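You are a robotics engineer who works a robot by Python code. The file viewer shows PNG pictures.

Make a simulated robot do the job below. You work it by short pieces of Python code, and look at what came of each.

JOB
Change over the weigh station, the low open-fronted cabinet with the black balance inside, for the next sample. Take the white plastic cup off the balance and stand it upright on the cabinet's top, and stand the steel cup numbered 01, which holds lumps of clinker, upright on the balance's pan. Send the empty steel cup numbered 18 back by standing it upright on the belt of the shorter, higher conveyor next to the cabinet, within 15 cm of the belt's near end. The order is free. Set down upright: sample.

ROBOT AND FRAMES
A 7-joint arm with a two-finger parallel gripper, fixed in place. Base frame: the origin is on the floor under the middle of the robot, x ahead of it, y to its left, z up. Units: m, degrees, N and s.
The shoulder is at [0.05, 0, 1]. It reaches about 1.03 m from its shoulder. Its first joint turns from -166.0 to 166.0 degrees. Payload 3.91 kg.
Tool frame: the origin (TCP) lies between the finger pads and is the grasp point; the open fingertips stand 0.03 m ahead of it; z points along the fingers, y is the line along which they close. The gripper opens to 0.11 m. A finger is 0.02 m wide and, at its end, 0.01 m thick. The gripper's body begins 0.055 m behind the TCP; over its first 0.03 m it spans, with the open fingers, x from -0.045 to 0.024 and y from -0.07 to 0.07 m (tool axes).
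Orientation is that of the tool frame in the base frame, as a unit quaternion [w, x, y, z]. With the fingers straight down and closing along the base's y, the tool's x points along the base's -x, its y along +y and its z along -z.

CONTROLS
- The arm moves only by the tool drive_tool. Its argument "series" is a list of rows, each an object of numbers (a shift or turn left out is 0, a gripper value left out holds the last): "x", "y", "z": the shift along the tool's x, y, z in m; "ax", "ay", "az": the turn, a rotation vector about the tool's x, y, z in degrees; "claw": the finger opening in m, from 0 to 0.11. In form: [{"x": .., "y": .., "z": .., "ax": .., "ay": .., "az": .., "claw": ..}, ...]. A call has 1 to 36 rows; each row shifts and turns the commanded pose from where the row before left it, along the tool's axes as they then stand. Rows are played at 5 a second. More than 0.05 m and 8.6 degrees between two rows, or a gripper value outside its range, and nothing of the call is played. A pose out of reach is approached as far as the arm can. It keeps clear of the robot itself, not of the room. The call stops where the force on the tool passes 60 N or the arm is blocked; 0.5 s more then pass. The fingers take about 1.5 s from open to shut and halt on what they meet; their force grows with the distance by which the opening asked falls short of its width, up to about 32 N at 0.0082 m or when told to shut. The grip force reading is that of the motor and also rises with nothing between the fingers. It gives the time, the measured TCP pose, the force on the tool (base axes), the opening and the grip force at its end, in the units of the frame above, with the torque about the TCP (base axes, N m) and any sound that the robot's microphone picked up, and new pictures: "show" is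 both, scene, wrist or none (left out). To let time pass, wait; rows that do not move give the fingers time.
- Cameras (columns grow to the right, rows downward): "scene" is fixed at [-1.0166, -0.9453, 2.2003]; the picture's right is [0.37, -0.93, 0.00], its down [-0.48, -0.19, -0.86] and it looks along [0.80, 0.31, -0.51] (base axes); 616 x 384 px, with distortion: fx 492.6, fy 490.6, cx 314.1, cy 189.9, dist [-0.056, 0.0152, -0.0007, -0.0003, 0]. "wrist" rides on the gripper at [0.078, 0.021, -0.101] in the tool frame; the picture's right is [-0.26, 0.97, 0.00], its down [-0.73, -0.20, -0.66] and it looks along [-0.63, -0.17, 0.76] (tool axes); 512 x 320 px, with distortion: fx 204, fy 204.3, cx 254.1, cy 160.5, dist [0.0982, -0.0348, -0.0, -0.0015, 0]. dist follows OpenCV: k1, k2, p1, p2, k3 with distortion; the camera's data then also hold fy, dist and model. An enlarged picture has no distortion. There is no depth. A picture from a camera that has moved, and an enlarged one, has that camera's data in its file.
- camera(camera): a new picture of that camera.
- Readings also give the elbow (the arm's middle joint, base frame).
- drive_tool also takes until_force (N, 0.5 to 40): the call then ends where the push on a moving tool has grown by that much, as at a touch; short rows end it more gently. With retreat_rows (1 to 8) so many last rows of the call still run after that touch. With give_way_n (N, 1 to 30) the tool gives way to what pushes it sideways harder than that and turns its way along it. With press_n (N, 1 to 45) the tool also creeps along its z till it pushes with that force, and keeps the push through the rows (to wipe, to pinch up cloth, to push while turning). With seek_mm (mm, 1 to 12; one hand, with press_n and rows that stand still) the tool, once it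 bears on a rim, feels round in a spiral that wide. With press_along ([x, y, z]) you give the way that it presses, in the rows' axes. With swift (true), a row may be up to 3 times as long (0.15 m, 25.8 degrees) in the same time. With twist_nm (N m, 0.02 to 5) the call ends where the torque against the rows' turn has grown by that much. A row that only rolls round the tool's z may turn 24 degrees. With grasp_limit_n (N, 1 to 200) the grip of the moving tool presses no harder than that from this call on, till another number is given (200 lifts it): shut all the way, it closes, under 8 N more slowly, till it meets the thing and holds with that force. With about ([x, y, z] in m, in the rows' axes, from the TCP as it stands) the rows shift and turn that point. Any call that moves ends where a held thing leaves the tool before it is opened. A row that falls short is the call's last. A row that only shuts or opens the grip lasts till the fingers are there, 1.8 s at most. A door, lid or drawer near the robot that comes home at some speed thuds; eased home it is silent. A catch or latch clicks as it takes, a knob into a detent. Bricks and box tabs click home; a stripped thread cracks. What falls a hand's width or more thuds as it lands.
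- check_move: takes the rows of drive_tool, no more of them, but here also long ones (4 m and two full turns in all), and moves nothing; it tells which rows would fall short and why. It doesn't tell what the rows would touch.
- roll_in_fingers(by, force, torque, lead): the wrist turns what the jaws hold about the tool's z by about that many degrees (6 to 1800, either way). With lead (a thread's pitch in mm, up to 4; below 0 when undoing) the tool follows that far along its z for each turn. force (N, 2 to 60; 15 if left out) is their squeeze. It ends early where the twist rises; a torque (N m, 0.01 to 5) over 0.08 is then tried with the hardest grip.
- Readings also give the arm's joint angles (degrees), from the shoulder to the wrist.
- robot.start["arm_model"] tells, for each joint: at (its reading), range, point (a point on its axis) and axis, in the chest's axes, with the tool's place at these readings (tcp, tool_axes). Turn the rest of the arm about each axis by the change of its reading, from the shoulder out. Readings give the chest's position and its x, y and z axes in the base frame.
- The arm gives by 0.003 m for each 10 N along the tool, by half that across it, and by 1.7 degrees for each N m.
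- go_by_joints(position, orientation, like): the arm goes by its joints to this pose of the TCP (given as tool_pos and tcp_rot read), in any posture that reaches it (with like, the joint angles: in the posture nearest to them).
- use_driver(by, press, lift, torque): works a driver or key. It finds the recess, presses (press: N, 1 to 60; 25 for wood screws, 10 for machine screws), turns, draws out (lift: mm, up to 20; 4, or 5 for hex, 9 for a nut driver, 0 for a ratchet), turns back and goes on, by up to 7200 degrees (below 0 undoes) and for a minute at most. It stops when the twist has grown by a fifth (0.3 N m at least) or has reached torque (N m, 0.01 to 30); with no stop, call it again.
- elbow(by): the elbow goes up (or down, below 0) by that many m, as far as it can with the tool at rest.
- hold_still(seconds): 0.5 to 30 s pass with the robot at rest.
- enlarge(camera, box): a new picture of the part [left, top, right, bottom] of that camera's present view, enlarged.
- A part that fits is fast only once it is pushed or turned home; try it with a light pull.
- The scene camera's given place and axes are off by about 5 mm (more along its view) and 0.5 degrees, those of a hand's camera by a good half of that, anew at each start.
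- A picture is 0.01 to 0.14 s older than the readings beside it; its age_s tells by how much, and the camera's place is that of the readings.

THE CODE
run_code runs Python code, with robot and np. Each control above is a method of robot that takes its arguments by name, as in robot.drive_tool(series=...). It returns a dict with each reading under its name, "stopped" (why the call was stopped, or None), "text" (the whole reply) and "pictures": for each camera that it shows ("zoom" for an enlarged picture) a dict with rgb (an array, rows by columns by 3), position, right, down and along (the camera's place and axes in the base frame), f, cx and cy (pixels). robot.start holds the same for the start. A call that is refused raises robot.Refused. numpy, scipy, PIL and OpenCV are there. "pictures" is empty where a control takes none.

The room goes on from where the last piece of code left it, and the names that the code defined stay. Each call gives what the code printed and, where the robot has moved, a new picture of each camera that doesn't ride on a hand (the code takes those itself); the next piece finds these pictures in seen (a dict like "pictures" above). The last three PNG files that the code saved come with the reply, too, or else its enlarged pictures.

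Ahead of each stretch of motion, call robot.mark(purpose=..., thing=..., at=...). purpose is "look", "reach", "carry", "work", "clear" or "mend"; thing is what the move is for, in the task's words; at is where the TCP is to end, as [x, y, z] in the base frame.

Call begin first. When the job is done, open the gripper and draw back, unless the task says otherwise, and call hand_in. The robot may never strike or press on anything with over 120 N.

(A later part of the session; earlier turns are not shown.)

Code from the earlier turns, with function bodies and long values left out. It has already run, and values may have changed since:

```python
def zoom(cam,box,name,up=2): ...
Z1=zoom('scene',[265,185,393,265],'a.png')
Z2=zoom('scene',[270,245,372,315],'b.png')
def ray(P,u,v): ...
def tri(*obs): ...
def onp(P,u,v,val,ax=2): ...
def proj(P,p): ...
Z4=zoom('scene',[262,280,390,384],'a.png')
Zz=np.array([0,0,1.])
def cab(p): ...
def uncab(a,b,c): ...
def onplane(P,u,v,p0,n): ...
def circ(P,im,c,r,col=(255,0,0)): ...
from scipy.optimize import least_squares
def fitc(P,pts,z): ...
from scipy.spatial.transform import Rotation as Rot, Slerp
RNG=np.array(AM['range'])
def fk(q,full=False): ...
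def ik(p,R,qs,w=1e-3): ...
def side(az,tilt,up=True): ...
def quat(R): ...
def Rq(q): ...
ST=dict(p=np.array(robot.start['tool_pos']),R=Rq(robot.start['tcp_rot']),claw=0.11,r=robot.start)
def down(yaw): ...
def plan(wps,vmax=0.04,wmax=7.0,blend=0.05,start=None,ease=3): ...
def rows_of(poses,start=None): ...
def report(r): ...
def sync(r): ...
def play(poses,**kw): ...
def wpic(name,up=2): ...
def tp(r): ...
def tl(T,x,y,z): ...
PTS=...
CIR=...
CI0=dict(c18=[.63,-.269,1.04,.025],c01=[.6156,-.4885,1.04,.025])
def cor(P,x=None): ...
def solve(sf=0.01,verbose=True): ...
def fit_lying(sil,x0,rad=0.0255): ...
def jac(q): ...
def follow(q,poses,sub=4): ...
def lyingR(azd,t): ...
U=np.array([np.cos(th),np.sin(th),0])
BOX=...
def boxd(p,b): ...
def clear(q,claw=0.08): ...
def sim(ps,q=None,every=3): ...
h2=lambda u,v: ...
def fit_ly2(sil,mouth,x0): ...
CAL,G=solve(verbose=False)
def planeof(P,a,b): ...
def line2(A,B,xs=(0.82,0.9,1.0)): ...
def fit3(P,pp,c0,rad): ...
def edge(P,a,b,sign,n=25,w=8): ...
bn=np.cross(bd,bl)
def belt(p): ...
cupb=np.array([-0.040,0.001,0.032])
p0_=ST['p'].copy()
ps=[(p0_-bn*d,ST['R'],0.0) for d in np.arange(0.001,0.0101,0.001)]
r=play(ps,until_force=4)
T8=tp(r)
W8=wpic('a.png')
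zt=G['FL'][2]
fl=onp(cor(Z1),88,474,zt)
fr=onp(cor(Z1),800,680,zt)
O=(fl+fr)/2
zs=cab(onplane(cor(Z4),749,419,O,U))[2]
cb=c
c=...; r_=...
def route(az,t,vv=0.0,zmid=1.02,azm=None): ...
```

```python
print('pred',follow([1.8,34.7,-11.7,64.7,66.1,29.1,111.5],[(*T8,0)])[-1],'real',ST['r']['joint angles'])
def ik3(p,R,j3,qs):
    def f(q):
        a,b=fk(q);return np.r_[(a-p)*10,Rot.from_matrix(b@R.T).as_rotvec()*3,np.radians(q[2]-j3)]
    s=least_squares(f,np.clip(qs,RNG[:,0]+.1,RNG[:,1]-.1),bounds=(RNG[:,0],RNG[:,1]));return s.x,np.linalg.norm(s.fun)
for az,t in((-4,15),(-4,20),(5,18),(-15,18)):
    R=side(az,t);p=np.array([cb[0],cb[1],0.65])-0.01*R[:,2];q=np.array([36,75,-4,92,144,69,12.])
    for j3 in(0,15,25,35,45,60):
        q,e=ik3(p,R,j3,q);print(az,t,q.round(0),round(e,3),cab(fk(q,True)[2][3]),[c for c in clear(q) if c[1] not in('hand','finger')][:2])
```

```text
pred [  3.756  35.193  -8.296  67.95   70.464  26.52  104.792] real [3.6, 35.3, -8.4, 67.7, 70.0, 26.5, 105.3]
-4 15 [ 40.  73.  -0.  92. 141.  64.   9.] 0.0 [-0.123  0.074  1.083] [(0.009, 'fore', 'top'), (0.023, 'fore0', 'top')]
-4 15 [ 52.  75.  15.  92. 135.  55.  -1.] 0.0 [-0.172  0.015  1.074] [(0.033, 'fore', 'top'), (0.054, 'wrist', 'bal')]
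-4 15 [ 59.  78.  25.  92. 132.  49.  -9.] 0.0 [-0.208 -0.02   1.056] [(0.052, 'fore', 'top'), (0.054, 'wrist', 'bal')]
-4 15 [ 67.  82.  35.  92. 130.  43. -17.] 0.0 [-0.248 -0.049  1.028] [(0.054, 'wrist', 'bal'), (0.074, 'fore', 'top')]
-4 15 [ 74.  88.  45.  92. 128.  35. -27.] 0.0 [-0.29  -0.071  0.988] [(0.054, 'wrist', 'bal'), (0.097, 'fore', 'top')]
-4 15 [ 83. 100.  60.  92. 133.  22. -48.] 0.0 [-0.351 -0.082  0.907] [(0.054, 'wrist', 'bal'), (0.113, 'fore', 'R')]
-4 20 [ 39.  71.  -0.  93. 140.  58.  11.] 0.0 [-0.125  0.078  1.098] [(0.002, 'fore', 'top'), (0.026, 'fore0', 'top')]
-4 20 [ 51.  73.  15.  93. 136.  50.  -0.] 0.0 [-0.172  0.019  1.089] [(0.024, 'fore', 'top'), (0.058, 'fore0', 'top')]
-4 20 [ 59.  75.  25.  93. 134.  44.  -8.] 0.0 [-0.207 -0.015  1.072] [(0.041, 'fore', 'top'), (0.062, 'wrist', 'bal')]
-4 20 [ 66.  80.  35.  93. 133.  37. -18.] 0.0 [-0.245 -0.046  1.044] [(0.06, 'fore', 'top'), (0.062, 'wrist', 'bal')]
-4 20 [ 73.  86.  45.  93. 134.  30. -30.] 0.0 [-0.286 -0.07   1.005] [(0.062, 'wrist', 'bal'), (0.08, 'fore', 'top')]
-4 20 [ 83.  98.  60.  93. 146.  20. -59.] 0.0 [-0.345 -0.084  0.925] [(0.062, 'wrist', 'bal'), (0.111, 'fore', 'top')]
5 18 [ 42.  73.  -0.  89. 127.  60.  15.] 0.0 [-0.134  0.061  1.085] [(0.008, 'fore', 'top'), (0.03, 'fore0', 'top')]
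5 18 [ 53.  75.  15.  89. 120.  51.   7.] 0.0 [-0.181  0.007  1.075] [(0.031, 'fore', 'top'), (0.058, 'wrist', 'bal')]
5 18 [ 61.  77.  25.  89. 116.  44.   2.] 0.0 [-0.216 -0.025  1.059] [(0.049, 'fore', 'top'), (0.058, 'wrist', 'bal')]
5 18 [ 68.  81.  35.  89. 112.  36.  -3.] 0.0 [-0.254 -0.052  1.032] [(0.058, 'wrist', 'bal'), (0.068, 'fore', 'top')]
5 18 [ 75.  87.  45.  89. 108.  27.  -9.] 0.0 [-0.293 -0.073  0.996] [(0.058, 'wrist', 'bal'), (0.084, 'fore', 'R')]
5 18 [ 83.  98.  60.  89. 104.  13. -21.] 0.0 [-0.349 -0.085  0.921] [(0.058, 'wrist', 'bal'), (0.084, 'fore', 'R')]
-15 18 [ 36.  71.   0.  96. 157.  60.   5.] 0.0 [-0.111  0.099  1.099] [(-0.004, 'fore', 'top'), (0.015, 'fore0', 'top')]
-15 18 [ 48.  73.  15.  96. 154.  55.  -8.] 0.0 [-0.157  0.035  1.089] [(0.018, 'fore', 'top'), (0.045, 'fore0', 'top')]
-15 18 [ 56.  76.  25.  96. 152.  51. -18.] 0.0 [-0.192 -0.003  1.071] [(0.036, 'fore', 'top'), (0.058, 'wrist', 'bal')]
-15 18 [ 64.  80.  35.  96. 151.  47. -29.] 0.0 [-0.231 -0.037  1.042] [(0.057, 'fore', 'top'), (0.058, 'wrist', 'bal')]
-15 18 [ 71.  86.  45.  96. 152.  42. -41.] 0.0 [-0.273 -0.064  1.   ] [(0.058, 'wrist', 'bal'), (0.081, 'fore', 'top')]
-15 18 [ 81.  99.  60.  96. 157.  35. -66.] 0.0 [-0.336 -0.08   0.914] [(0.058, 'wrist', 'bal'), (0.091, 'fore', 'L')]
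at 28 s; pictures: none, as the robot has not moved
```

```python
TL=18;Rs=side(-4,TL)
gW=np.array([cb[0],cb[1],0.650]);pW=gW-0.010*Rs[:,2]
qW,_=ik3(pW,Rs,35,[66,80,35,93,133,37,-18.]);print(qW)
def at_(u,v,z): return uncab(u,v,z)
uW,vW=cab(pW)[:2]
# backwards from the grasp to the entry point
entry=at_(-0.08,vW,1.02)
back=plan([(at_(uW-.11,vW,pW[2]+.012),None,None),(at_(-0.07,vW,pW[2]+.03),None,None),(entry,None,None)],start=(pW,Rs,.11),blend=.1)
qE=sim(back,qW,4)
P0=ST['p'];ret=plan([(P0-0.075*ST['R'][:,2]+[0,0,.025],None,None)],start=(P0,ST['R'],.075));qR=sim(ret)
for t in np.linspace(0,1,9):
    q=qR+(qE-qR)*t;print(round(t,2),fk(q)[0],fk(q)[1][:,2],clear(q)[:2])
print('--- white out and place')
zW=pW[2]-0.600
outW=plan([(pW+[0,0,.022],None,None),(at_(-0.09,vW,pW[2]+.04),None,None),(at_(-0.09,.02,zt+zW+.045),None,None),(at_(.10,.03,zt+zW+.03),None,None),(at_(.10,.03,zt+zW),None,None)],start=(pW,Rs,0.075),blend=.06)
qP=sim(outW,qW,4)
print('--- to 01')
g1=np.array([*G['c01'][:2],zt+.048]);p1=g1-0.010*Rs[:,2];u1,v1=cab(p1)[:2]
to1=plan([(at_(.0,.03,zt+zW+.02),None,None),(at_(.02,v1,p1[2]+.025),None,.085),(p1,None,None)],start=(outW[-1][0],Rs,.11));q1=sim(to1,qP,4)
print('--- 01 in')
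in1=plan([(p1+[0,0,.04],None,None),(at_(-0.075,v1+.05,p1[2]+.04),None,None),(at_(-0.075,vW,.70),None,None),(pW+[0,0,.025],None,None),(pW,None,None)],start=(p1,Rs,.05),blend=.06);qF=sim(in1,q1,4);print(clear(qF))
```

```text
[ 66.579  80.488  35.     93.029 131.624  39.469 -17.38 ]
0 [ 0.665 -0.363  0.654] [ 67.  80.  35.  94. 132.  40. -18.] dq 1.0 err 0.0 [(0.029, 'hand', 'bal'), (0.035, 'finger', 'bal')]
4 [ 0.533 -0.354  0.669] [ 79.  74.  31. 113. 126.  48. -21.] dq 5.0 err 0.0 [(0.073, 'finger', 'bal'), (0.091, 'hand', 'R')]
8 [ 0.42  -0.346  0.726] [ 91.  64.  28. 128. 118.  52. -20.] dq 4.0 err 0.0 [(0.101, 'finger', 'R'), (0.128, 'hand', 'top')]
12 [ 0.411 -0.346  0.879] [ 98.  41.  38. 137. 116.  47.  -3.] dq 6.0 err 0.0 [(0.048, 'finger', 'top'), (0.121, 'hand', 'top')]
16 [ 0.407 -0.345  1.012] [107.  18.  47. 137. 105.  47.  26.] dq 5.0 err 0.0 [(0.065, 'finger', 'top'), (0.149, 'hand', 'top')]
17 [ 0.407 -0.345  1.02 ] [108.  17.  48. 136. 105.  47.  28.] dq 2.0 err 0.0 [(0.07, 'finger', 'top'), (0.151, 'hand', 'top')]
0 [ 0.893 -0.054  1.198] [  4.  34.  -8.  69.  70.  27. 105.] dq 1.0 err 0.0 [(0.012, 'hand', 'conv'), (0.016, 'finger', 'conv')]
3 [ 0.837 -0.069  1.242] [  5.  25.  -9.  77.  69.  29. 105.] dq 2.0 err 0.0 [(0.06, 'finger', 'conv'), (0.076, 'hand', 'conv')]
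4 [ 0.831 -0.07   1.247] [  5.  25.  -9.  77.  69.  29. 105.] dq 1.0 err 0.0 [(0.065, 'finger', 'conv'), (0.083, 'hand', 'conv')]
0.0 [ 0.831 -0.07   1.247] [ 0.896  0.23  -0.378] [(0.065, 'finger', 'conv'), (0.083, 'hand', 'conv')]
0.12 [ 0.795 -0.153  1.195] [ 0.884  0.209 -0.419] [(0.02, 'finger', 'conv'), (0.096, 'hand', 'stand')]
0.25 [ 0.747 -0.219  1.152] [ 0.879  0.193 -0.436] [(0.05, 'finger', 'stand'), (0.124, 'hand', 'stand')]
0.38 [ 0.692 -0.27   1.116] [ 0.883  0.176 -0.436] [(0.083, 'finger', 'stand'), (0.134, 'hand', 'top')]
0.5 [ 0.633 -0.307  1.088] [ 0.894  0.153 -0.421] [(0.104, 'hand', 'top'), (0.105, 'finger', 'top')]
0.62 [ 0.574 -0.332  1.065] [ 0.91   0.118 -0.396] [(0.079, 'hand', 'top'), (0.083, 'finger', 'top')]
0.75 [ 0.515 -0.345  1.047] [ 0.928  0.07  -0.367] [(0.066, 'finger', 'top'), (0.071, 'hand', 'top')]
0.88 [ 0.46  -0.349  1.033] [ 0.942  0.009 -0.336] [(0.054, 'finger', 'top'), (0.102, 'hand', 'top')]
1.0 [ 0.407 -0.345  1.02 ] [ 0.949 -0.066 -0.309] [(0.07, 'finger', 'top'), (0.151, 'hand', 'top')]
--- white out and place
0 [ 0.673 -0.364  0.661] [ 67.  80.  35.  94. 132.  39. -17.] dq 1.0 err 0.0 [(0.03, 'hand', 'bal'), (0.042, 'finger', 'bal')]
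4 [ 0.552 -0.355  0.683] [ 78.  73.  32. 112. 128.  47. -21.] dq 5.0 err 0.0 [(0.073, 'finger', 'bal'), (0.079, 'hand', 'top')]
8 [ 0.41  -0.344  0.709] [ 91.  66.  27. 127. 117.  53. -21.] dq 3.0 err 0.0 [(0.122, 'finger', 'R'), (0.144, 'hand', 'top')]
12 [ 0.398 -0.333  0.855] [ 97.  43.  35. 139. 117.  49.  -8.] dq 6.0 err 0.0 [(0.072, 'finger', 'top'), (0.135, 'hand', 'top')]
16 [ 0.4   -0.322  1.013] [108.  15.  48. 140. 108.  49.  25.] dq 10.0 err 0.0 [(0.073, 'finger', 'top'), (0.158, 'hand', 'top')]
20 [ 0.516 -0.321  1.047] [ 95.  20.  52. 129. 119.  36.  25.] dq 6.0 err 0.0 [(0.07, 'finger', 'top'), (0.073, 'hand', 'top')]
24 [ 0.589 -0.322  1.011] [ 81.  30.  47. 122. 131.  31.  11.] dq 1.0 err 0.0 [(0.019, 'hand', 'top'), (0.034, 'finger', 'top')]
--- to 01
0 [ 0.581 -0.322  1.012] [ 82.  29.  47. 123. 130.  31.  12.] dq 1.0 err 0.0 [(0.021, 'hand', 'top'), (0.036, 'finger', 'top')]
4 [ 0.492 -0.354  1.031] [ 98.  23.  51. 128. 112.  37.  26.] dq 6.0 err 0.0 [(0.055, 'finger', 'top'), (0.078, 'hand', 'top')]
8 [ 0.52  -0.486  1.029] [ 94.  37.  45. 106.  89.  32.  44.] dq 5.0 err 0.0 [(0.049, 'hand', 'R'), (0.052, 'finger', 'R')]
12 [ 0.615 -0.498  1.009] [83. 46. 44. 95. 88. 25. 45.] dq 1.0 err 0.0 [(0.017, 'hand', 'top'), (0.027, 'finger', 'tall2')]
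--- 01 in
0 [ 0.615 -0.498  1.017] [83. 45. 44. 94. 87. 25. 46.] dq 2.0 err 0.0 [(0.025, 'hand', 'top'), (0.04, 'finger', 'top')]
4 [ 0.519 -0.468  1.049] [ 95.  34.  47. 109.  90.  33.  45.] dq 6.0 err 0.0 [(0.067, 'hand', 'top'), (0.072, 'finger', 'top')]
8 [ 0.408 -0.424  1.01 ] [108.  28.  47. 125.  94.  43.  33.] dq 6.0 err 0.0 [(0.058, 'finger', 'top'), (0.142, 'hand', 'top')]
12 [ 0.409 -0.386  0.861] [101.  47.  39. 131. 110.  43.  -1.] dq 8.0 err 0.0 [(0.057, 'finger', 'top'), (0.12, 'hand', 'top')]
16 [ 0.422 -0.351  0.719] [ 93.  67.  31. 127. 117.  49. -22.] dq 4.0 err 0.0 [(0.124, 'finger', 'R'), (0.128, 'hand', 'top')]
20 [ 0.558 -0.356  0.688] [ 80.  74.  35. 112. 129.  44. -23.] dq 5.0 err 0.0 [(0.073, 'hand', 'top'), (0.075, 'finger', 'bal')]
24 [ 0.673 -0.364  0.661] [ 69.  81.  38.  94. 132.  37. -20.] dq 2.0 err 0.0 [(0.03, 'hand', 'bal'), (0.042, 'finger', 'bal')]
25 [ 0.673 -0.364  0.653] [ 68.  82.  38.  93. 131.  38. -20.] dq 1.0 err 0.0 [(0.023, 'hand', 'bal'), (0.034, 'finger', 'bal')]
[(0.023, 'hand', 'bal'), (0.034, 'finger', 'bal'), (0.059, 'wrist', 'bal'), (0.071, 'fore', 'top'), (0.12, 'fore0', 'top'), (0.197, 'elbow', 'top'), (0.212, 'upper', 'top')]
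at 28 s; pictures: none, as the robot has not moved
```

```python
P0=ST['p'].copy();R_=ST['R'].copy()
pe=np.array([0.735,-0.10,1.265])
robot.mark(purpose='clear',thing='steel cup 18',at=[float(x) for x in pe])
ret=[(P0,R_,0.072)]+plan([(P0-0.06*R_[:,2]+[0,0,.015],None,0.08),(pe,None,0.11)],start=(P0,R_,.072))
qR=sim(ret)
entry=at_(-0.08,vW,1.05);qE2=follow(qE,[(entry,Rs,0)])[-1]
for t in np.linspace(0,1,9):
    q=qR+(qE2-qR)*t;print(round(t,2),fk(q)[0],clear(q,.11)[:2])
r=play(ret)
T9=tp(r);W9=wpic('a.png');W9['T']=T9
Z18=zoom('scene',[255,115,345,175],'b.png')
```

```text
0 [ 0.898 -0.053  1.193] [  4.  35.  -8.  68.  70.  26. 105.] dq 0.0 err 0.0 [(0.005, 'hand', 'conv'), (0.011, 'finger', 'conv')]
3 [ 0.852 -0.065  1.224] [  5.  28.  -8.  76.  71.  28. 103.] dq 4.0 err 0.0 [(0.042, 'finger', 'conv'), (0.053, 'hand', 'conv')]
6 [ 0.759 -0.093  1.257] [ 8. 15. -8. 89. 73. 31. 98.] dq 4.0 err 0.0 [(0.091, 'finger', 'conv'), (0.146, 'hand', 'conv')]
8 [ 0.735 -0.1    1.265] [ 9. 12. -9. 92. 73. 32. 97.] dq 1.0 err 0.0 [(0.112, 'finger', 'conv'), (0.172, 'hand', 'conv')]
0.0 [ 0.735 -0.1    1.265] [(0.112, 'finger', 'conv'), (0.172, 'hand', 'conv')]
0.12 [ 0.707 -0.158  1.221] [(0.107, 'finger', 'conv'), (0.176, 'hand', 'stand')]
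0.25 [ 0.672 -0.207  1.182] [(0.116, 'finger', 'stand'), (0.2, 'hand', 'stand')]
0.38 [ 0.632 -0.249  1.149] [(0.153, 'finger', 'stand'), (0.167, 'hand', 'top')]
0.5 [ 0.588 -0.282  1.121] [(0.137, 'hand', 'top'), (0.14, 'finger', 'top')]
0.62 [ 0.543 -0.308  1.098] [(0.114, 'hand', 'top'), (0.116, 'finger', 'top')]
0.75 [ 0.497 -0.327  1.078] [(0.098, 'finger', 'top'), (0.11, 'hand', 'top')]
0.88 [ 0.451 -0.339  1.063] [(0.084, 'finger', 'top'), (0.127, 'hand', 'top')]
1.0 [ 0.407 -0.345  1.05 ] [(0.092, 'finger', 'top'), (0.161, 'hand', 'top')]
t 30.4 stopped None pos [0.734, -0.0972, 1.2644] cmd-meas [ 1.  -2.8  0.6] rot err 0.48
  F [-0.4, -0.9, 0.4] T [0.0, -0.01, 0.0] open 0.1079 grip 0.0 q [9.2, 11.7, -8.1, 92.8, 72.3, 30.9, 97.1] elbow [-0.338  0.297  1.403]
   ["joints allow a turn about the tool's z of: [70.0, -270.0]"]
b.png 6284.2 796.1 960.9 (770, 1232, 3)
at 30 s; pictures: scene, a.png, b.png
```

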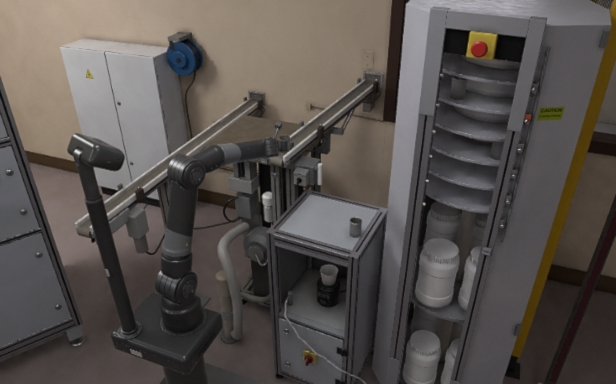

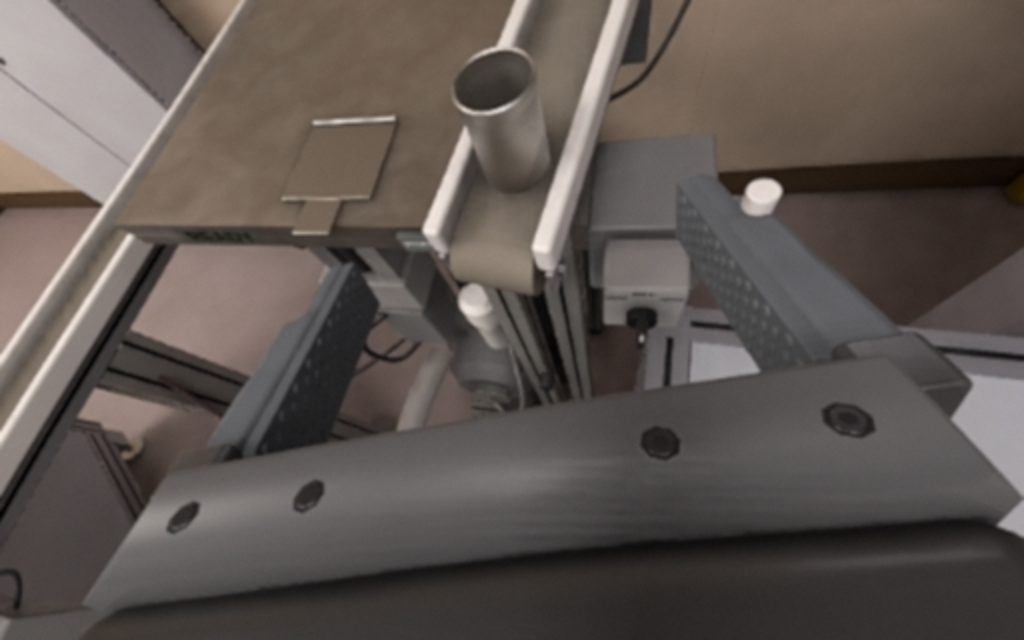

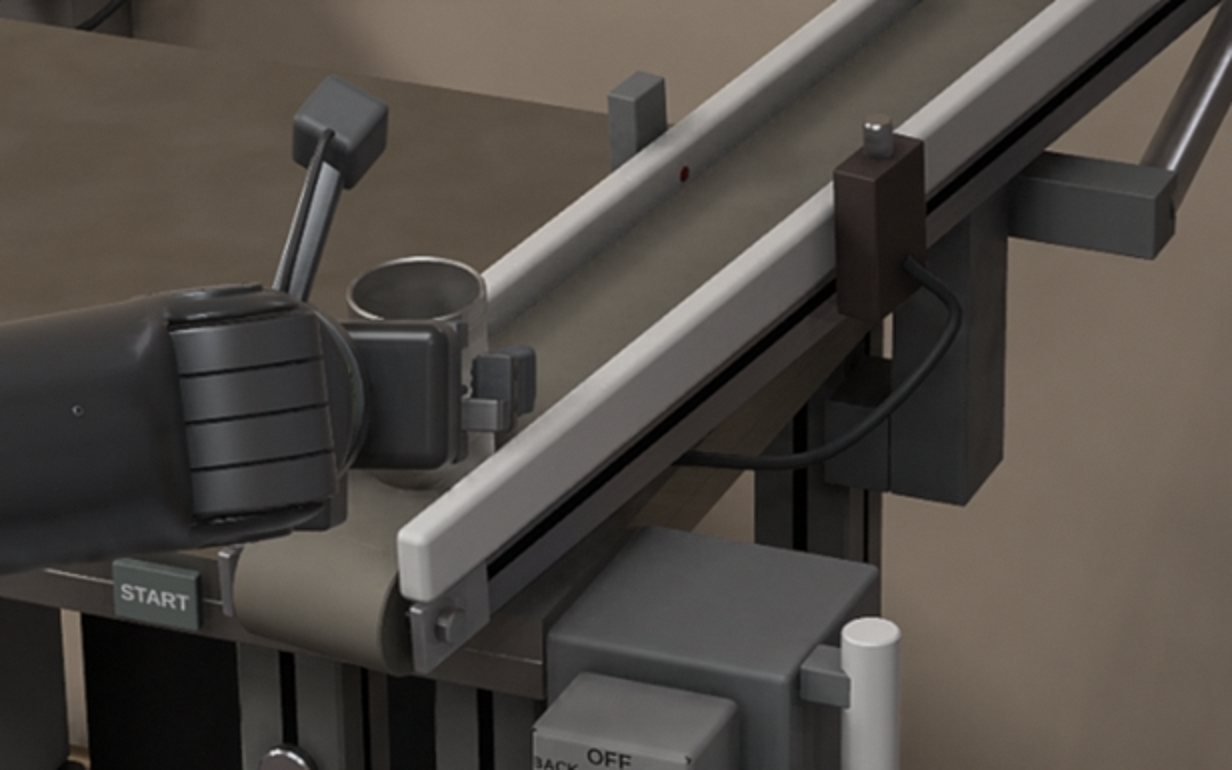

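```python
robot.mark(purpose='reach',thing='white plastic cup',at=[float(x) for x in pW])
print(qE2)
r=robot.go_by_joints(position=[float(x) for x in entry],orientation=quat(Rs),like=[float(x) for x in qE2])
ST['p']=entry.copy();ST['R']=Rs.copy();report(r)
T10=tp(r);W10=wpic('a.png');W10['T']=T10
dn=plan([(at_(-0.075,vW,pW[2]+.04),None,None),(at_(uW-.115,vW,pW[2]+.012),None,None)],blend=.1)
q_=sim(dn);q_=sim(plan([(pW,None,None)],start=dn[-1]),q_);print(clear(q_,.11))
print(robot.check_move(series=rows_of(dn+plan([(pW,None,None)],start=dn[-1])))['text'])
```

```text
[109.622  12.088  49.061 135.099 101.652  49.112  35.26 ]
t 34.7 stopped None pos [0.4072, -0.3458, 1.0507] cmd-meas [-0.26   0.545 -0.7  ] rot err 0.35
  F [0.0, 0.2, -0.3] T [-0.02, 0.03, -0.02] open 0.1079 grip 0.0 q [104.0, 10.7, 42.9, 135.1, 101.7, 50.7, 35.9] elbow [-0.452  0.205  1.407]
0 [ 0.407 -0.345  1.042] [104.  12.  43. 135. 103.  50.  34.] dq 2.0 err 0.0 [(0.085, 'finger', 'top'), (0.157, 'hand', 'top')]
3 [ 0.408 -0.345  0.95 ] [ 99.  28.  39. 138. 111.  48.  12.] dq 9.0 err 0.0 [(0.047, 'finger', 'top'), (0.128, 'hand', 'top')]
6 [ 0.41  -0.345  0.835] [ 93.  46.  32. 135. 117.  50.  -8.] dq 6.0 err 0.0 [(0.077, 'finger', 'top'), (0.124, 'hand', 'top')]
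9 [ 0.419 -0.346  0.726] [ 89.  63.  26. 128. 118.  54. -19.] dq 5.0 err 0.0 [(0.101, 'finger', 'R'), (0.129, 'hand', 'top')]
12 [ 0.498 -0.352  0.677] [ 81.  72.  28. 117. 124.  51. -21.] dq 4.0 err 0.0 [(0.094, 'finger', 'R'), (0.097, 'hand', 'R')]
15 [ 0.558 -0.356  0.665] [ 75.  75.  30. 110. 128.  48. -20.] dq 1.0 err 0.0 [(0.054, 'finger', 'bal'), (0.091, 'hand', 'R')]
0 [ 0.565 -0.356  0.664] [ 75.  75.  30. 109. 128.  48. -20.] dq 1.0 err 0.0 [(0.05, 'finger', 'bal'), (0.091, 'hand', 'R')]
3 [ 0.646 -0.362  0.656] [ 68.  78.  33.  97. 131.  42. -17.] dq 5.0 err 0.0 [(0.037, 'finger', 'bal'), (0.043, 'hand', 'bal')]
5 [ 0.673 -0.364  0.653] [ 66.  80.  34.  93. 132.  40. -16.] dq 1.0 err 0.0 [(0.023, 'hand', 'bal'), (0.034, 'finger', 'bal')]
[(0.023, 'hand', 'bal'), (0.034, 'finger', 'bal'), (0.059, 'wrist', 'bal'), (0.062, 'fore', 'top'), (0.108, 'fore0', 'top'), (0.186, 'elbow', 'top'), (0.2, 'upper', 'top')]
every row is in reach
at 35 s; pictures: scene, a.png
```

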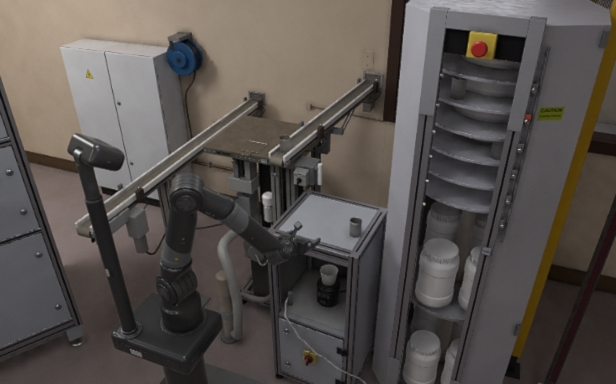

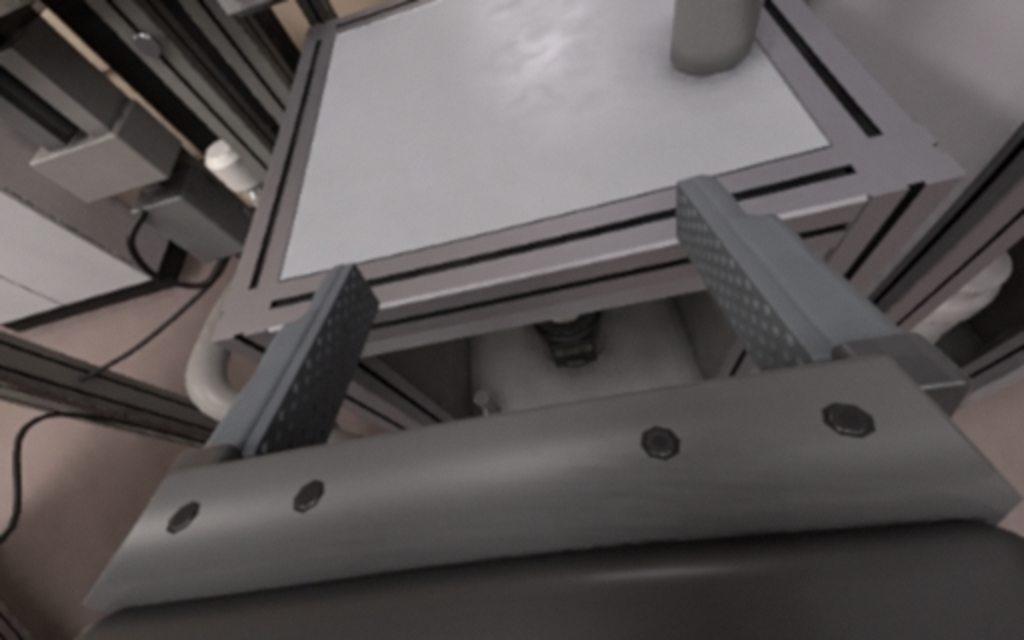

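```python
r=play(dn)
T11=tp(r);W11=wpic('a.png');W11['T']=T11
V15=zoom('wrist',[160,0,380,170],'b.png');V15['T']=T11
Z19=zoom('scene',[230,190,390,320],'c.png')
```

```text
t 38.4 stopped None pos [0.558, -0.3557, 0.6649] cmd-meas [-0.128 -0.11   0.19 ] rot err 0.14
  F [0.1, 0.7, -0.5] T [0.0, 0.04, 0.01] open 0.1079 grip 0.2 q [75.2, 74.6, 30.3, 109.4, 128.1, 48.2, -19.7] elbow [-0.307 -0.071  1.08 ]
   ["joints allow a turn about the tool's z of: [260.0, -210.0]"]
b.png 801.8 452.7 603.1 (640, 1024, 3)
c.png 2887.6 640.5 -0.09999999999999998 (770, 1232, 3)
at 38 s; pictures: scene, a.png, b.png, c.png
```

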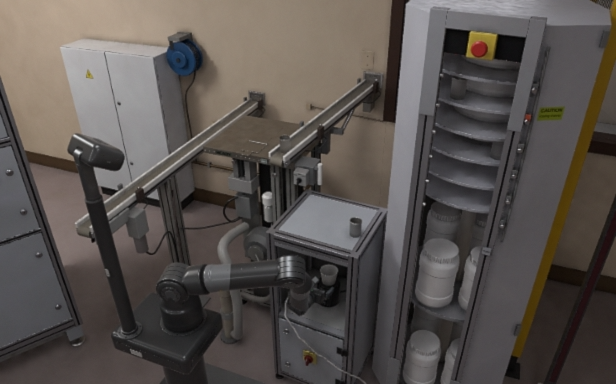

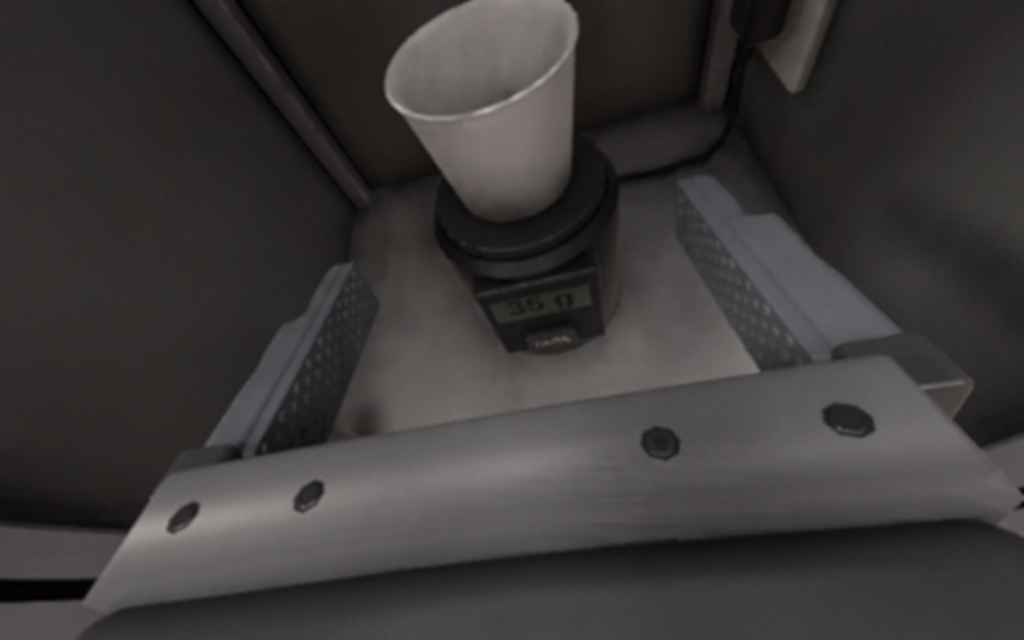

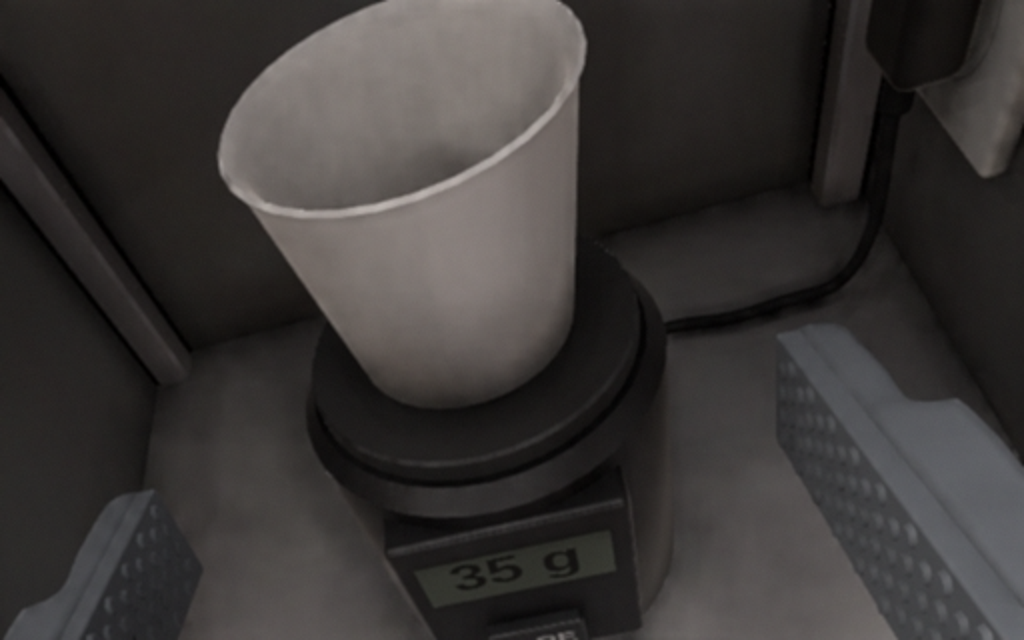

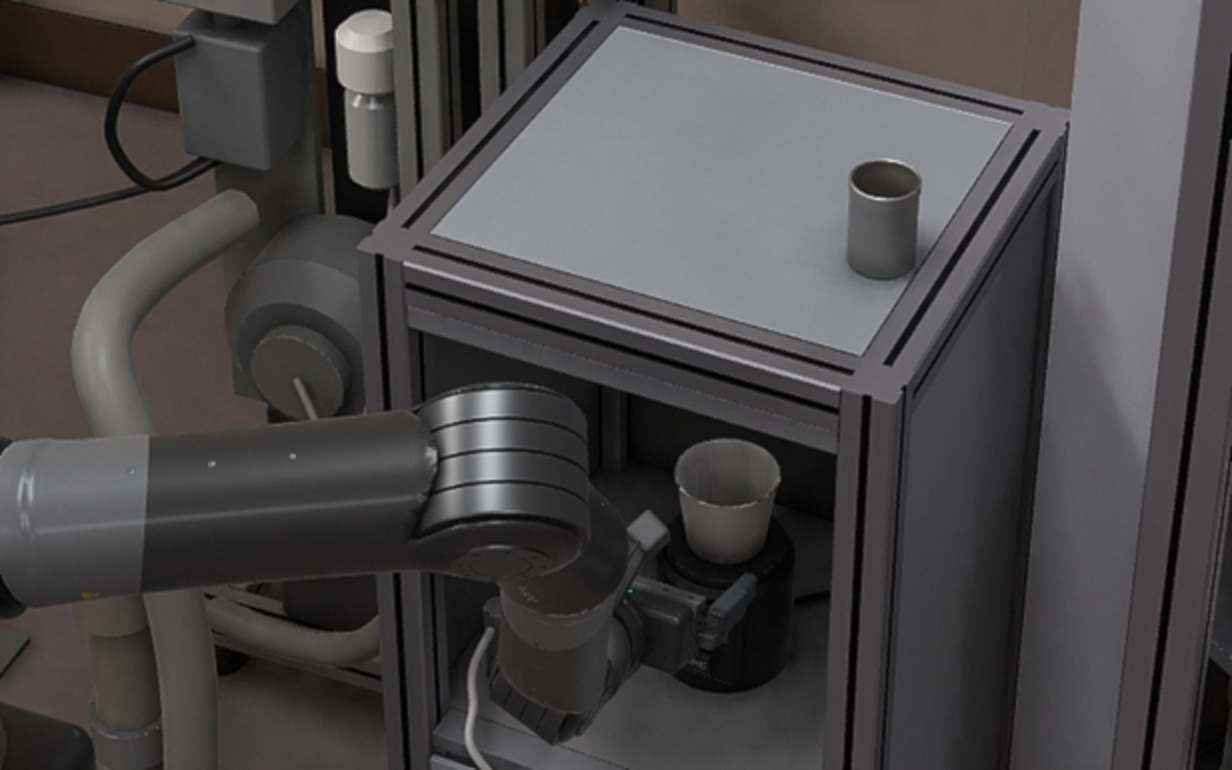

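```python
CIR['wrim']=[(Z2,[(603,275),(630,232),(702,212),(772,231),(801,277),(770,324),(702,341),(633,321)]),(V15,[(218,155),(250,86),(330,28),(586,45),(560,108),(480,175),(400,207),(310,219),(250,205)])]
CIR['pan']=[(Z2,[(586,402),(600,441),(640,468),(697,478),(760,466),(797,438),(811,402)]),(V15,[(315,395),(340,438),(400,464),(470,464),(550,435),(610,382),(639,310)])]
CI0.update(wrim=[.684,-.364,.672,.0427],pan=[.683,-.363,.6,.05])
PTS['dispL']=[(Z2,583,515),(V15,415,571)];PTS['dispR']=[(Z2,703,555),(V15,612,531)]
PTS['FL']+=[(W10,*h2(282,277))];PTS['FR']+=[(W10,*h2(829,146))]
CAL,G=solve(verbose=False)
for k in('wrim','pan','dispL','dispR','c01','FL','FR'):print(k,G[k].round(4).tolist(),cab(G[k][:3]))
for P,pp in CIR['wrim']:print(fitc(cor(P),pp,G['wrim'][2]))
print('cup bottom',fitc(cor(V15),[(375,385),(410,404),(455,407),(510,392),(555,355),(573,315)],G['pan'][2]+.002))
```

```text
cost 46.49832338870144 scene [-8.553  2.218 -4.474] [-0.18  -0.202 -0.358] wrist [-2.9   -1.223  6.553] [ 0.068 -0.532  0.292] f%,finger [-0.12   0.549] -2.257951186940889
wrim [0.6857, -0.3637, 0.6722, 0.043] [ 0.199 -0.005  0.672]
pan [0.6845, -0.3636, 0.6015, 0.0495] [ 0.198 -0.005  0.602]
dispL [0.6272, -0.331, 0.5724] [0.139 0.024 0.572]
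dispR [0.6216, -0.3889, 0.5736] [ 0.137 -0.034  0.574]
c01 [0.6245, -0.4978, 1.0316, 0.0263] [ 0.148 -0.143  1.032]
FL [0.5389, -0.1777, 0.9583] [0.04  0.171 0.958]
FR [0.5147, -0.5182, 0.9589] [ 0.04  -0.171  0.959]
(array([ 0.686, -0.364,  0.672]), np.float64(0.043005379596512405))
(array([ 0.685, -0.364,  0.672]), np.float64(0.04291591200916946))
cup bottom (array([ 0.686, -0.364,  0.603]), np.float64(0.032211900543912986))
at 38 s; pictures: none, as the robot has not moved
```

```python
zpan=G['pan'][2];gW=np.array([0.6855,-0.3637,0.650]);pW=gW-0.009*Rs[:,2];uW,vW=cab(pW)[:2]
robot.mark(purpose='reach',thing='white plastic cup',at=[float(x) for x in pW])
ps=plan([(pW,None,None)],vmax=0.025,ease=3)
ps+= [(pW,Rs,0.11),(pW,Rs,0.0)]
r=play(ps,grasp_limit_n=12)
T12=tp(r);W12=wpic('a.png');W12['T']=T12
Z20=zoom('scene',[270,235,372,315],'b.png')
```

```text
t 43.2 stopped None pos [0.6773, -0.3636, 0.6525] cmd-meas [-0.339  0.497  0.281] rot err 0.14
  F [0.7, 0.7, 1.2] T [0.02, -0.02, -0.01] open 0.0814 grip 9.9 q [65.2, 80.0, 33.8, 92.5, 132.2, 40.2, -16.3] elbow [-0.238 -0.043  1.044]
   ['mean force: [0.02, -0.07, 0.06]', "joints allow a turn about the tool's z of: [260.0, -220.0]"]
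b.png 4690.2 550.3 -431.3 (770, 1232, 3)
at 43 s; pictures: scene, a.png, b.png
```

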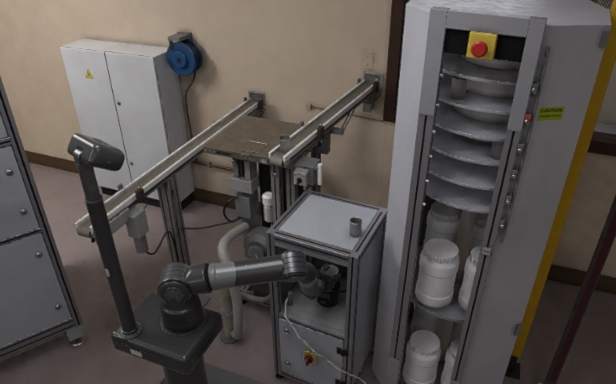

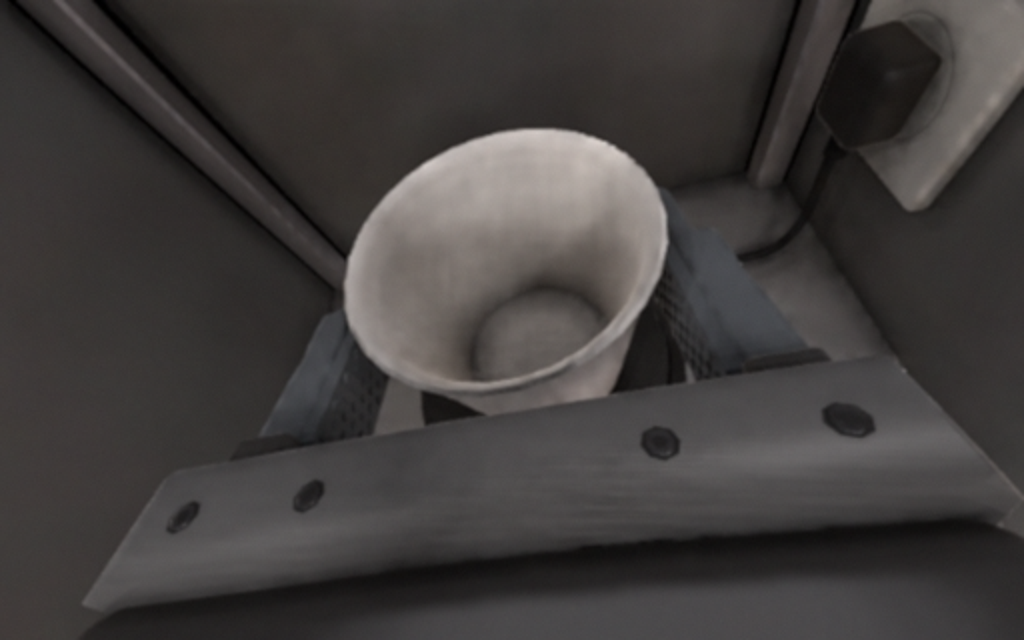

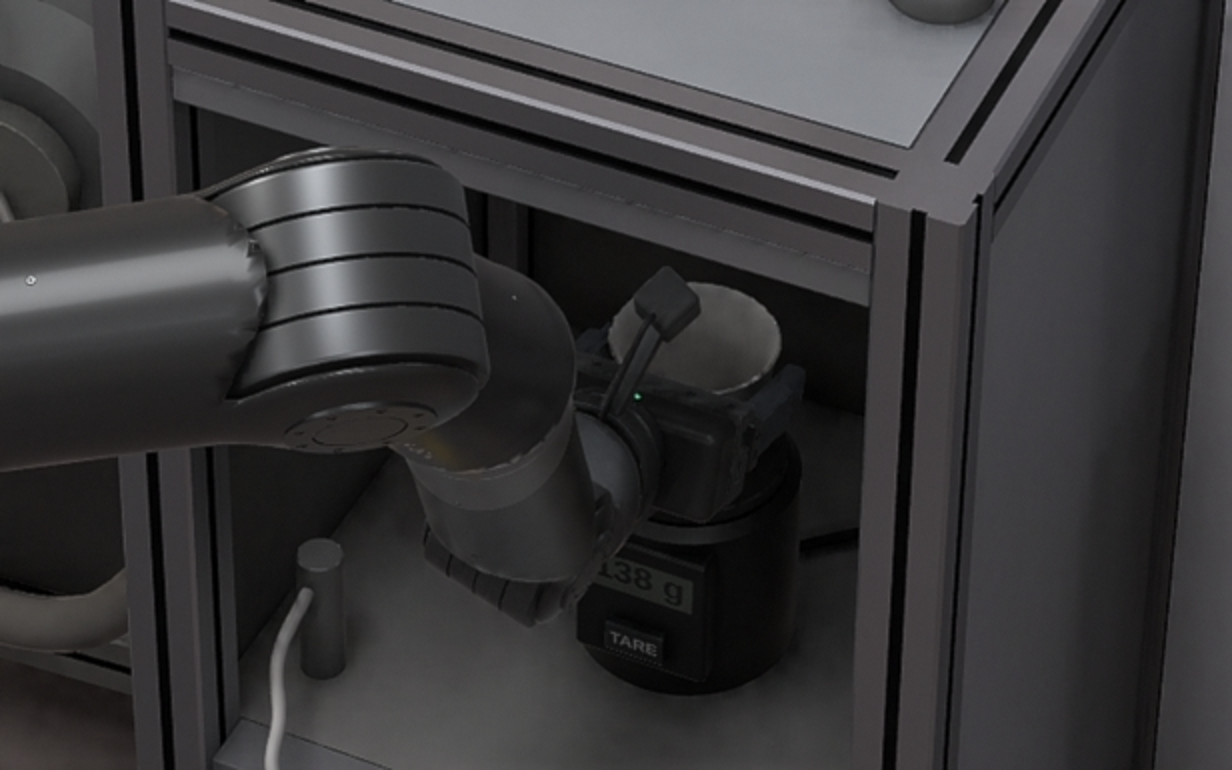

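```python
zt=0.9586;zW=T12[0][2]-zpan
def cupclear(ps,r,h0,h1,off=0.0086):
    best=(9,)
    for i,(p,R,_) in enumerate(ps):
        c=cab(p)+[off,0,0];P=np.array([c+[r*np.cos(t),r*np.sin(t),z] for t in np.linspace(0,6.28,16) for z in(-h0,0,h1)])
        for bn_,b in BOX.items():
            if 1<i<len(ps)-3: best=min(best,(round(float(boxd(P,b).min()),3),i,bn_))
    return best
placeW=at_(.10,.03,zt+zW)
outW=plan([(pW+[0,0,.028],None,None),(at_(-0.095,vW,pW[2]+.045),None,None),(at_(-0.095,.015,zt+zW+.06),None,None),(at_(.09,.03,zt+zW+.045),None,None),(placeW+[0,0,.010],None,None)],blend=.07,ease=4)
sim(outW,None,4);print(len(outW),cupclear(outW,.043,zW,.02))
ck=robot.check_move(series=rows_of(outW))['text'];print(ck);assert 'every row' in ck
robot.mark(purpose='carry',thing='white plastic cup',at=[float(x) for x in placeW])
r=play(outW)
T13=tp(r);W13=wpic('a.png');W13['T']=T13
Z21=zoom('scene',[265,180,393,320],'b.png')
```

```text
0 [ 0.677 -0.363  0.659] [ 65.  79.  34.  93. 132.  40. -16.] dq 1.0 err 0.0 [(0.026, 'hand', 'bal'), (0.04, 'finger', 'bal')]
4 [ 0.584 -0.357  0.686] [ 74.  73.  32. 108. 130.  46. -19.] dq 5.0 err 0.0 [(0.068, 'finger', 'bal'), (0.073, 'hand', 'top')]
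8 [ 0.432 -0.346  0.7  ] [ 87.  67.  26. 125. 119.  54. -21.] dq 3.0 err 0.0 [(0.128, 'finger', 'R'), (0.129, 'hand', 'top')]
12 [ 0.392 -0.337  0.818] [ 95.  49.  30. 137. 116.  52. -11.] dq 6.0 err 0.0 [(0.101, 'finger', 'top'), (0.145, 'hand', 'top')]
16 [ 0.393 -0.328  0.975] [103.  21.  42. 141. 109.  50.  17.] dq 9.0 err 0.0 [(0.066, 'finger', 'top'), (0.151, 'hand', 'top')]
20 [ 0.455 -0.323  1.064] [101.  10.  48. 134. 108.  45.  36.] dq 4.0 err 0.0 [(0.088, 'finger', 'top'), (0.128, 'hand', 'top')]
24 [ 0.583 -0.322  1.04 ] [ 83.  26.  48. 122. 126.  30.  19.] dq 5.0 err 0.0 [(0.049, 'hand', 'top'), (0.064, 'finger', 'top')]
26 [ 0.589 -0.322  1.02 ] [ 80.  28.  45. 122. 130.  31.  14.] dq 1.0 err 0.0 [(0.028, 'hand', 'top'), (0.043, 'finger', 'top')]
27 (0.031, 2, 'bal')
every row is in reach
t 49.1 stopped None pos [0.5901, -0.3245, 1.0186] cmd-meas [-1.101  2.401  1.033] rot err 0.33
  F [0.6, 0.0, -0.6] T [0.01, 0.01, -0.02] open 0.0811 grip 10.1 q [79.3, 28.1, 44.7, 121.3, 129.8, 31.4, 14.3] elbow [-0.378  0.105  1.356]
   ["joints allow a turn about the tool's z of: [210.0, -200.0]"]
b.png 2682.4 534.5 54.5 (770, 1232, 3)
at 49 s; pictures: scene, a.png, b.png
```

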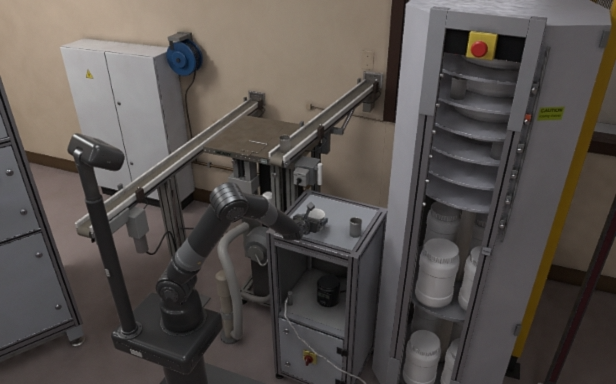

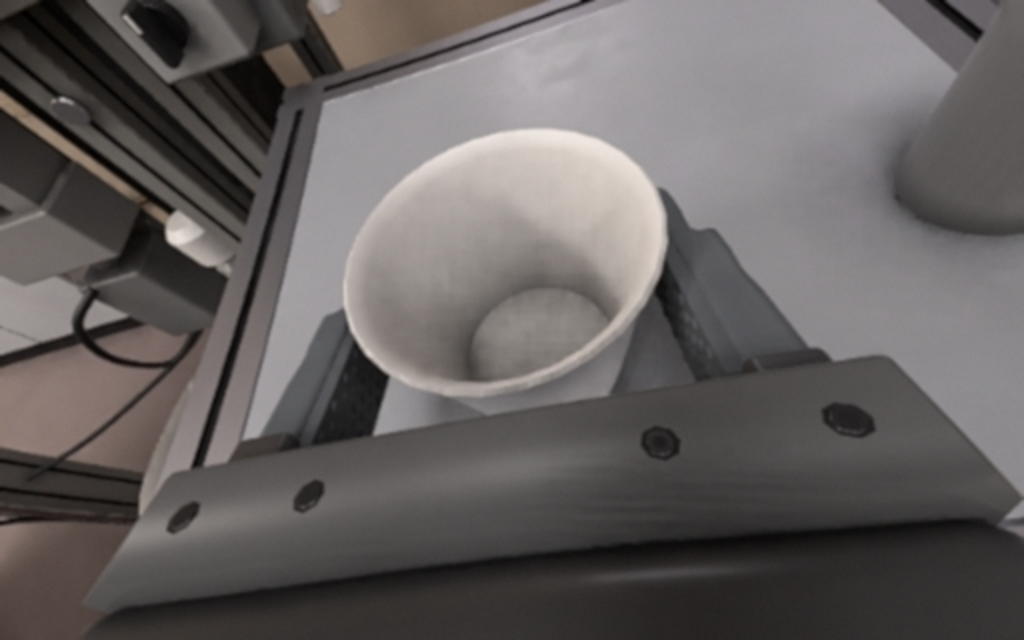

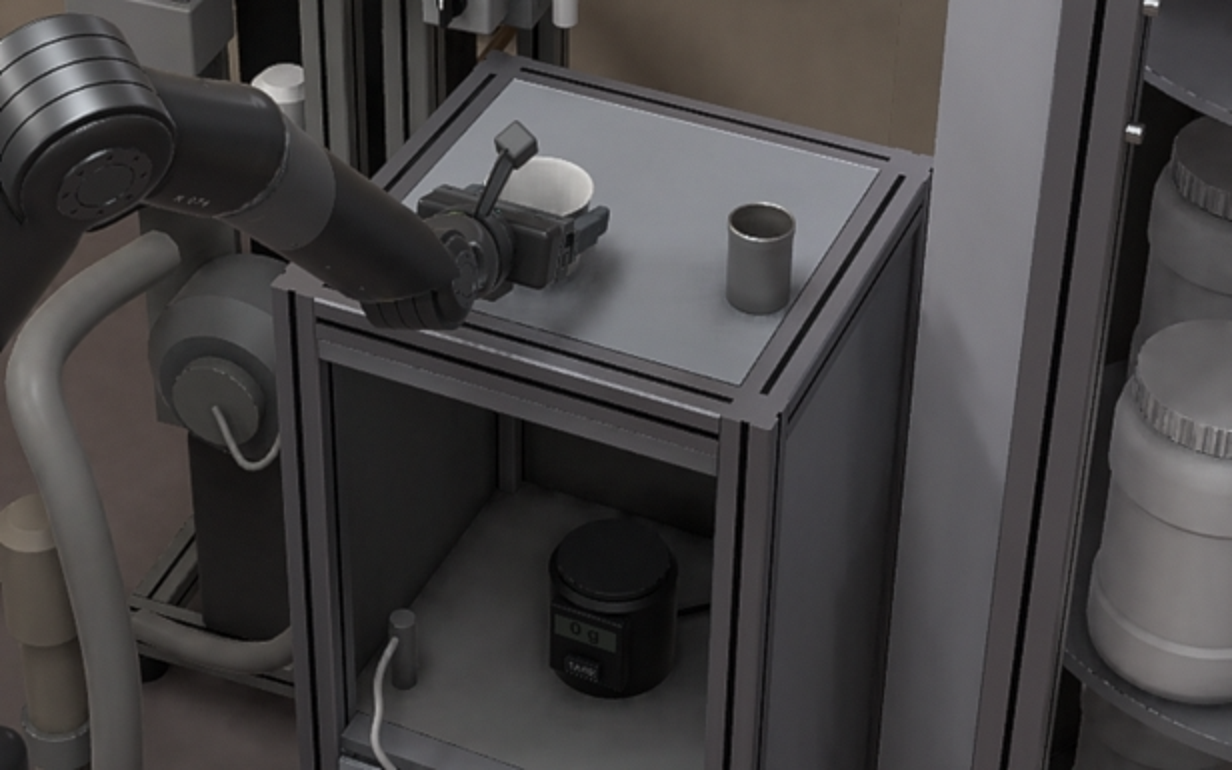

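```python
p0_=ST['p'].copy()
ps=[(p0_-Zz*d,ST['R'],0.0) for d in (0.003,0.005,0.007,0.0085,0.010,0.0115,0.013,0.0145,0.016)]
r=play(ps,until_force=2.5)
print('cup bottom z',r['tool_pos'][2]-zW)
T14=tp(r);W14=wpic('a.png');W14['T']=T14
```

```text
t 50.7 stopped stopped in row 6: the force on the tool changed by as much as was asked; the commanded pose now lies on the row's line, as far along as the tool got pos [0.5902, -0.3219, 1.0109] cmd-meas [-1.201 -0.199 -7.267] rot err 0.22
  F [0.1, 0.6, 0.5] T [-0.04, -0.03, -0.02] open 0.0811 grip 9.7 q [78.5, 28.7, 43.7, 121.7, 130.8, 32.2, 12.8] elbow [-0.372  0.102  1.353]
   ["joints allow a turn about the tool's z of: [210.0, -200.0]", "stopped in row 6: the force on the tool changed by as much as was asked; the commanded pose now lies on the row's line, as far along as the tool got"]
cup bottom z 0.9598665313623463
at 51 s; pictures: scene, a.png
```

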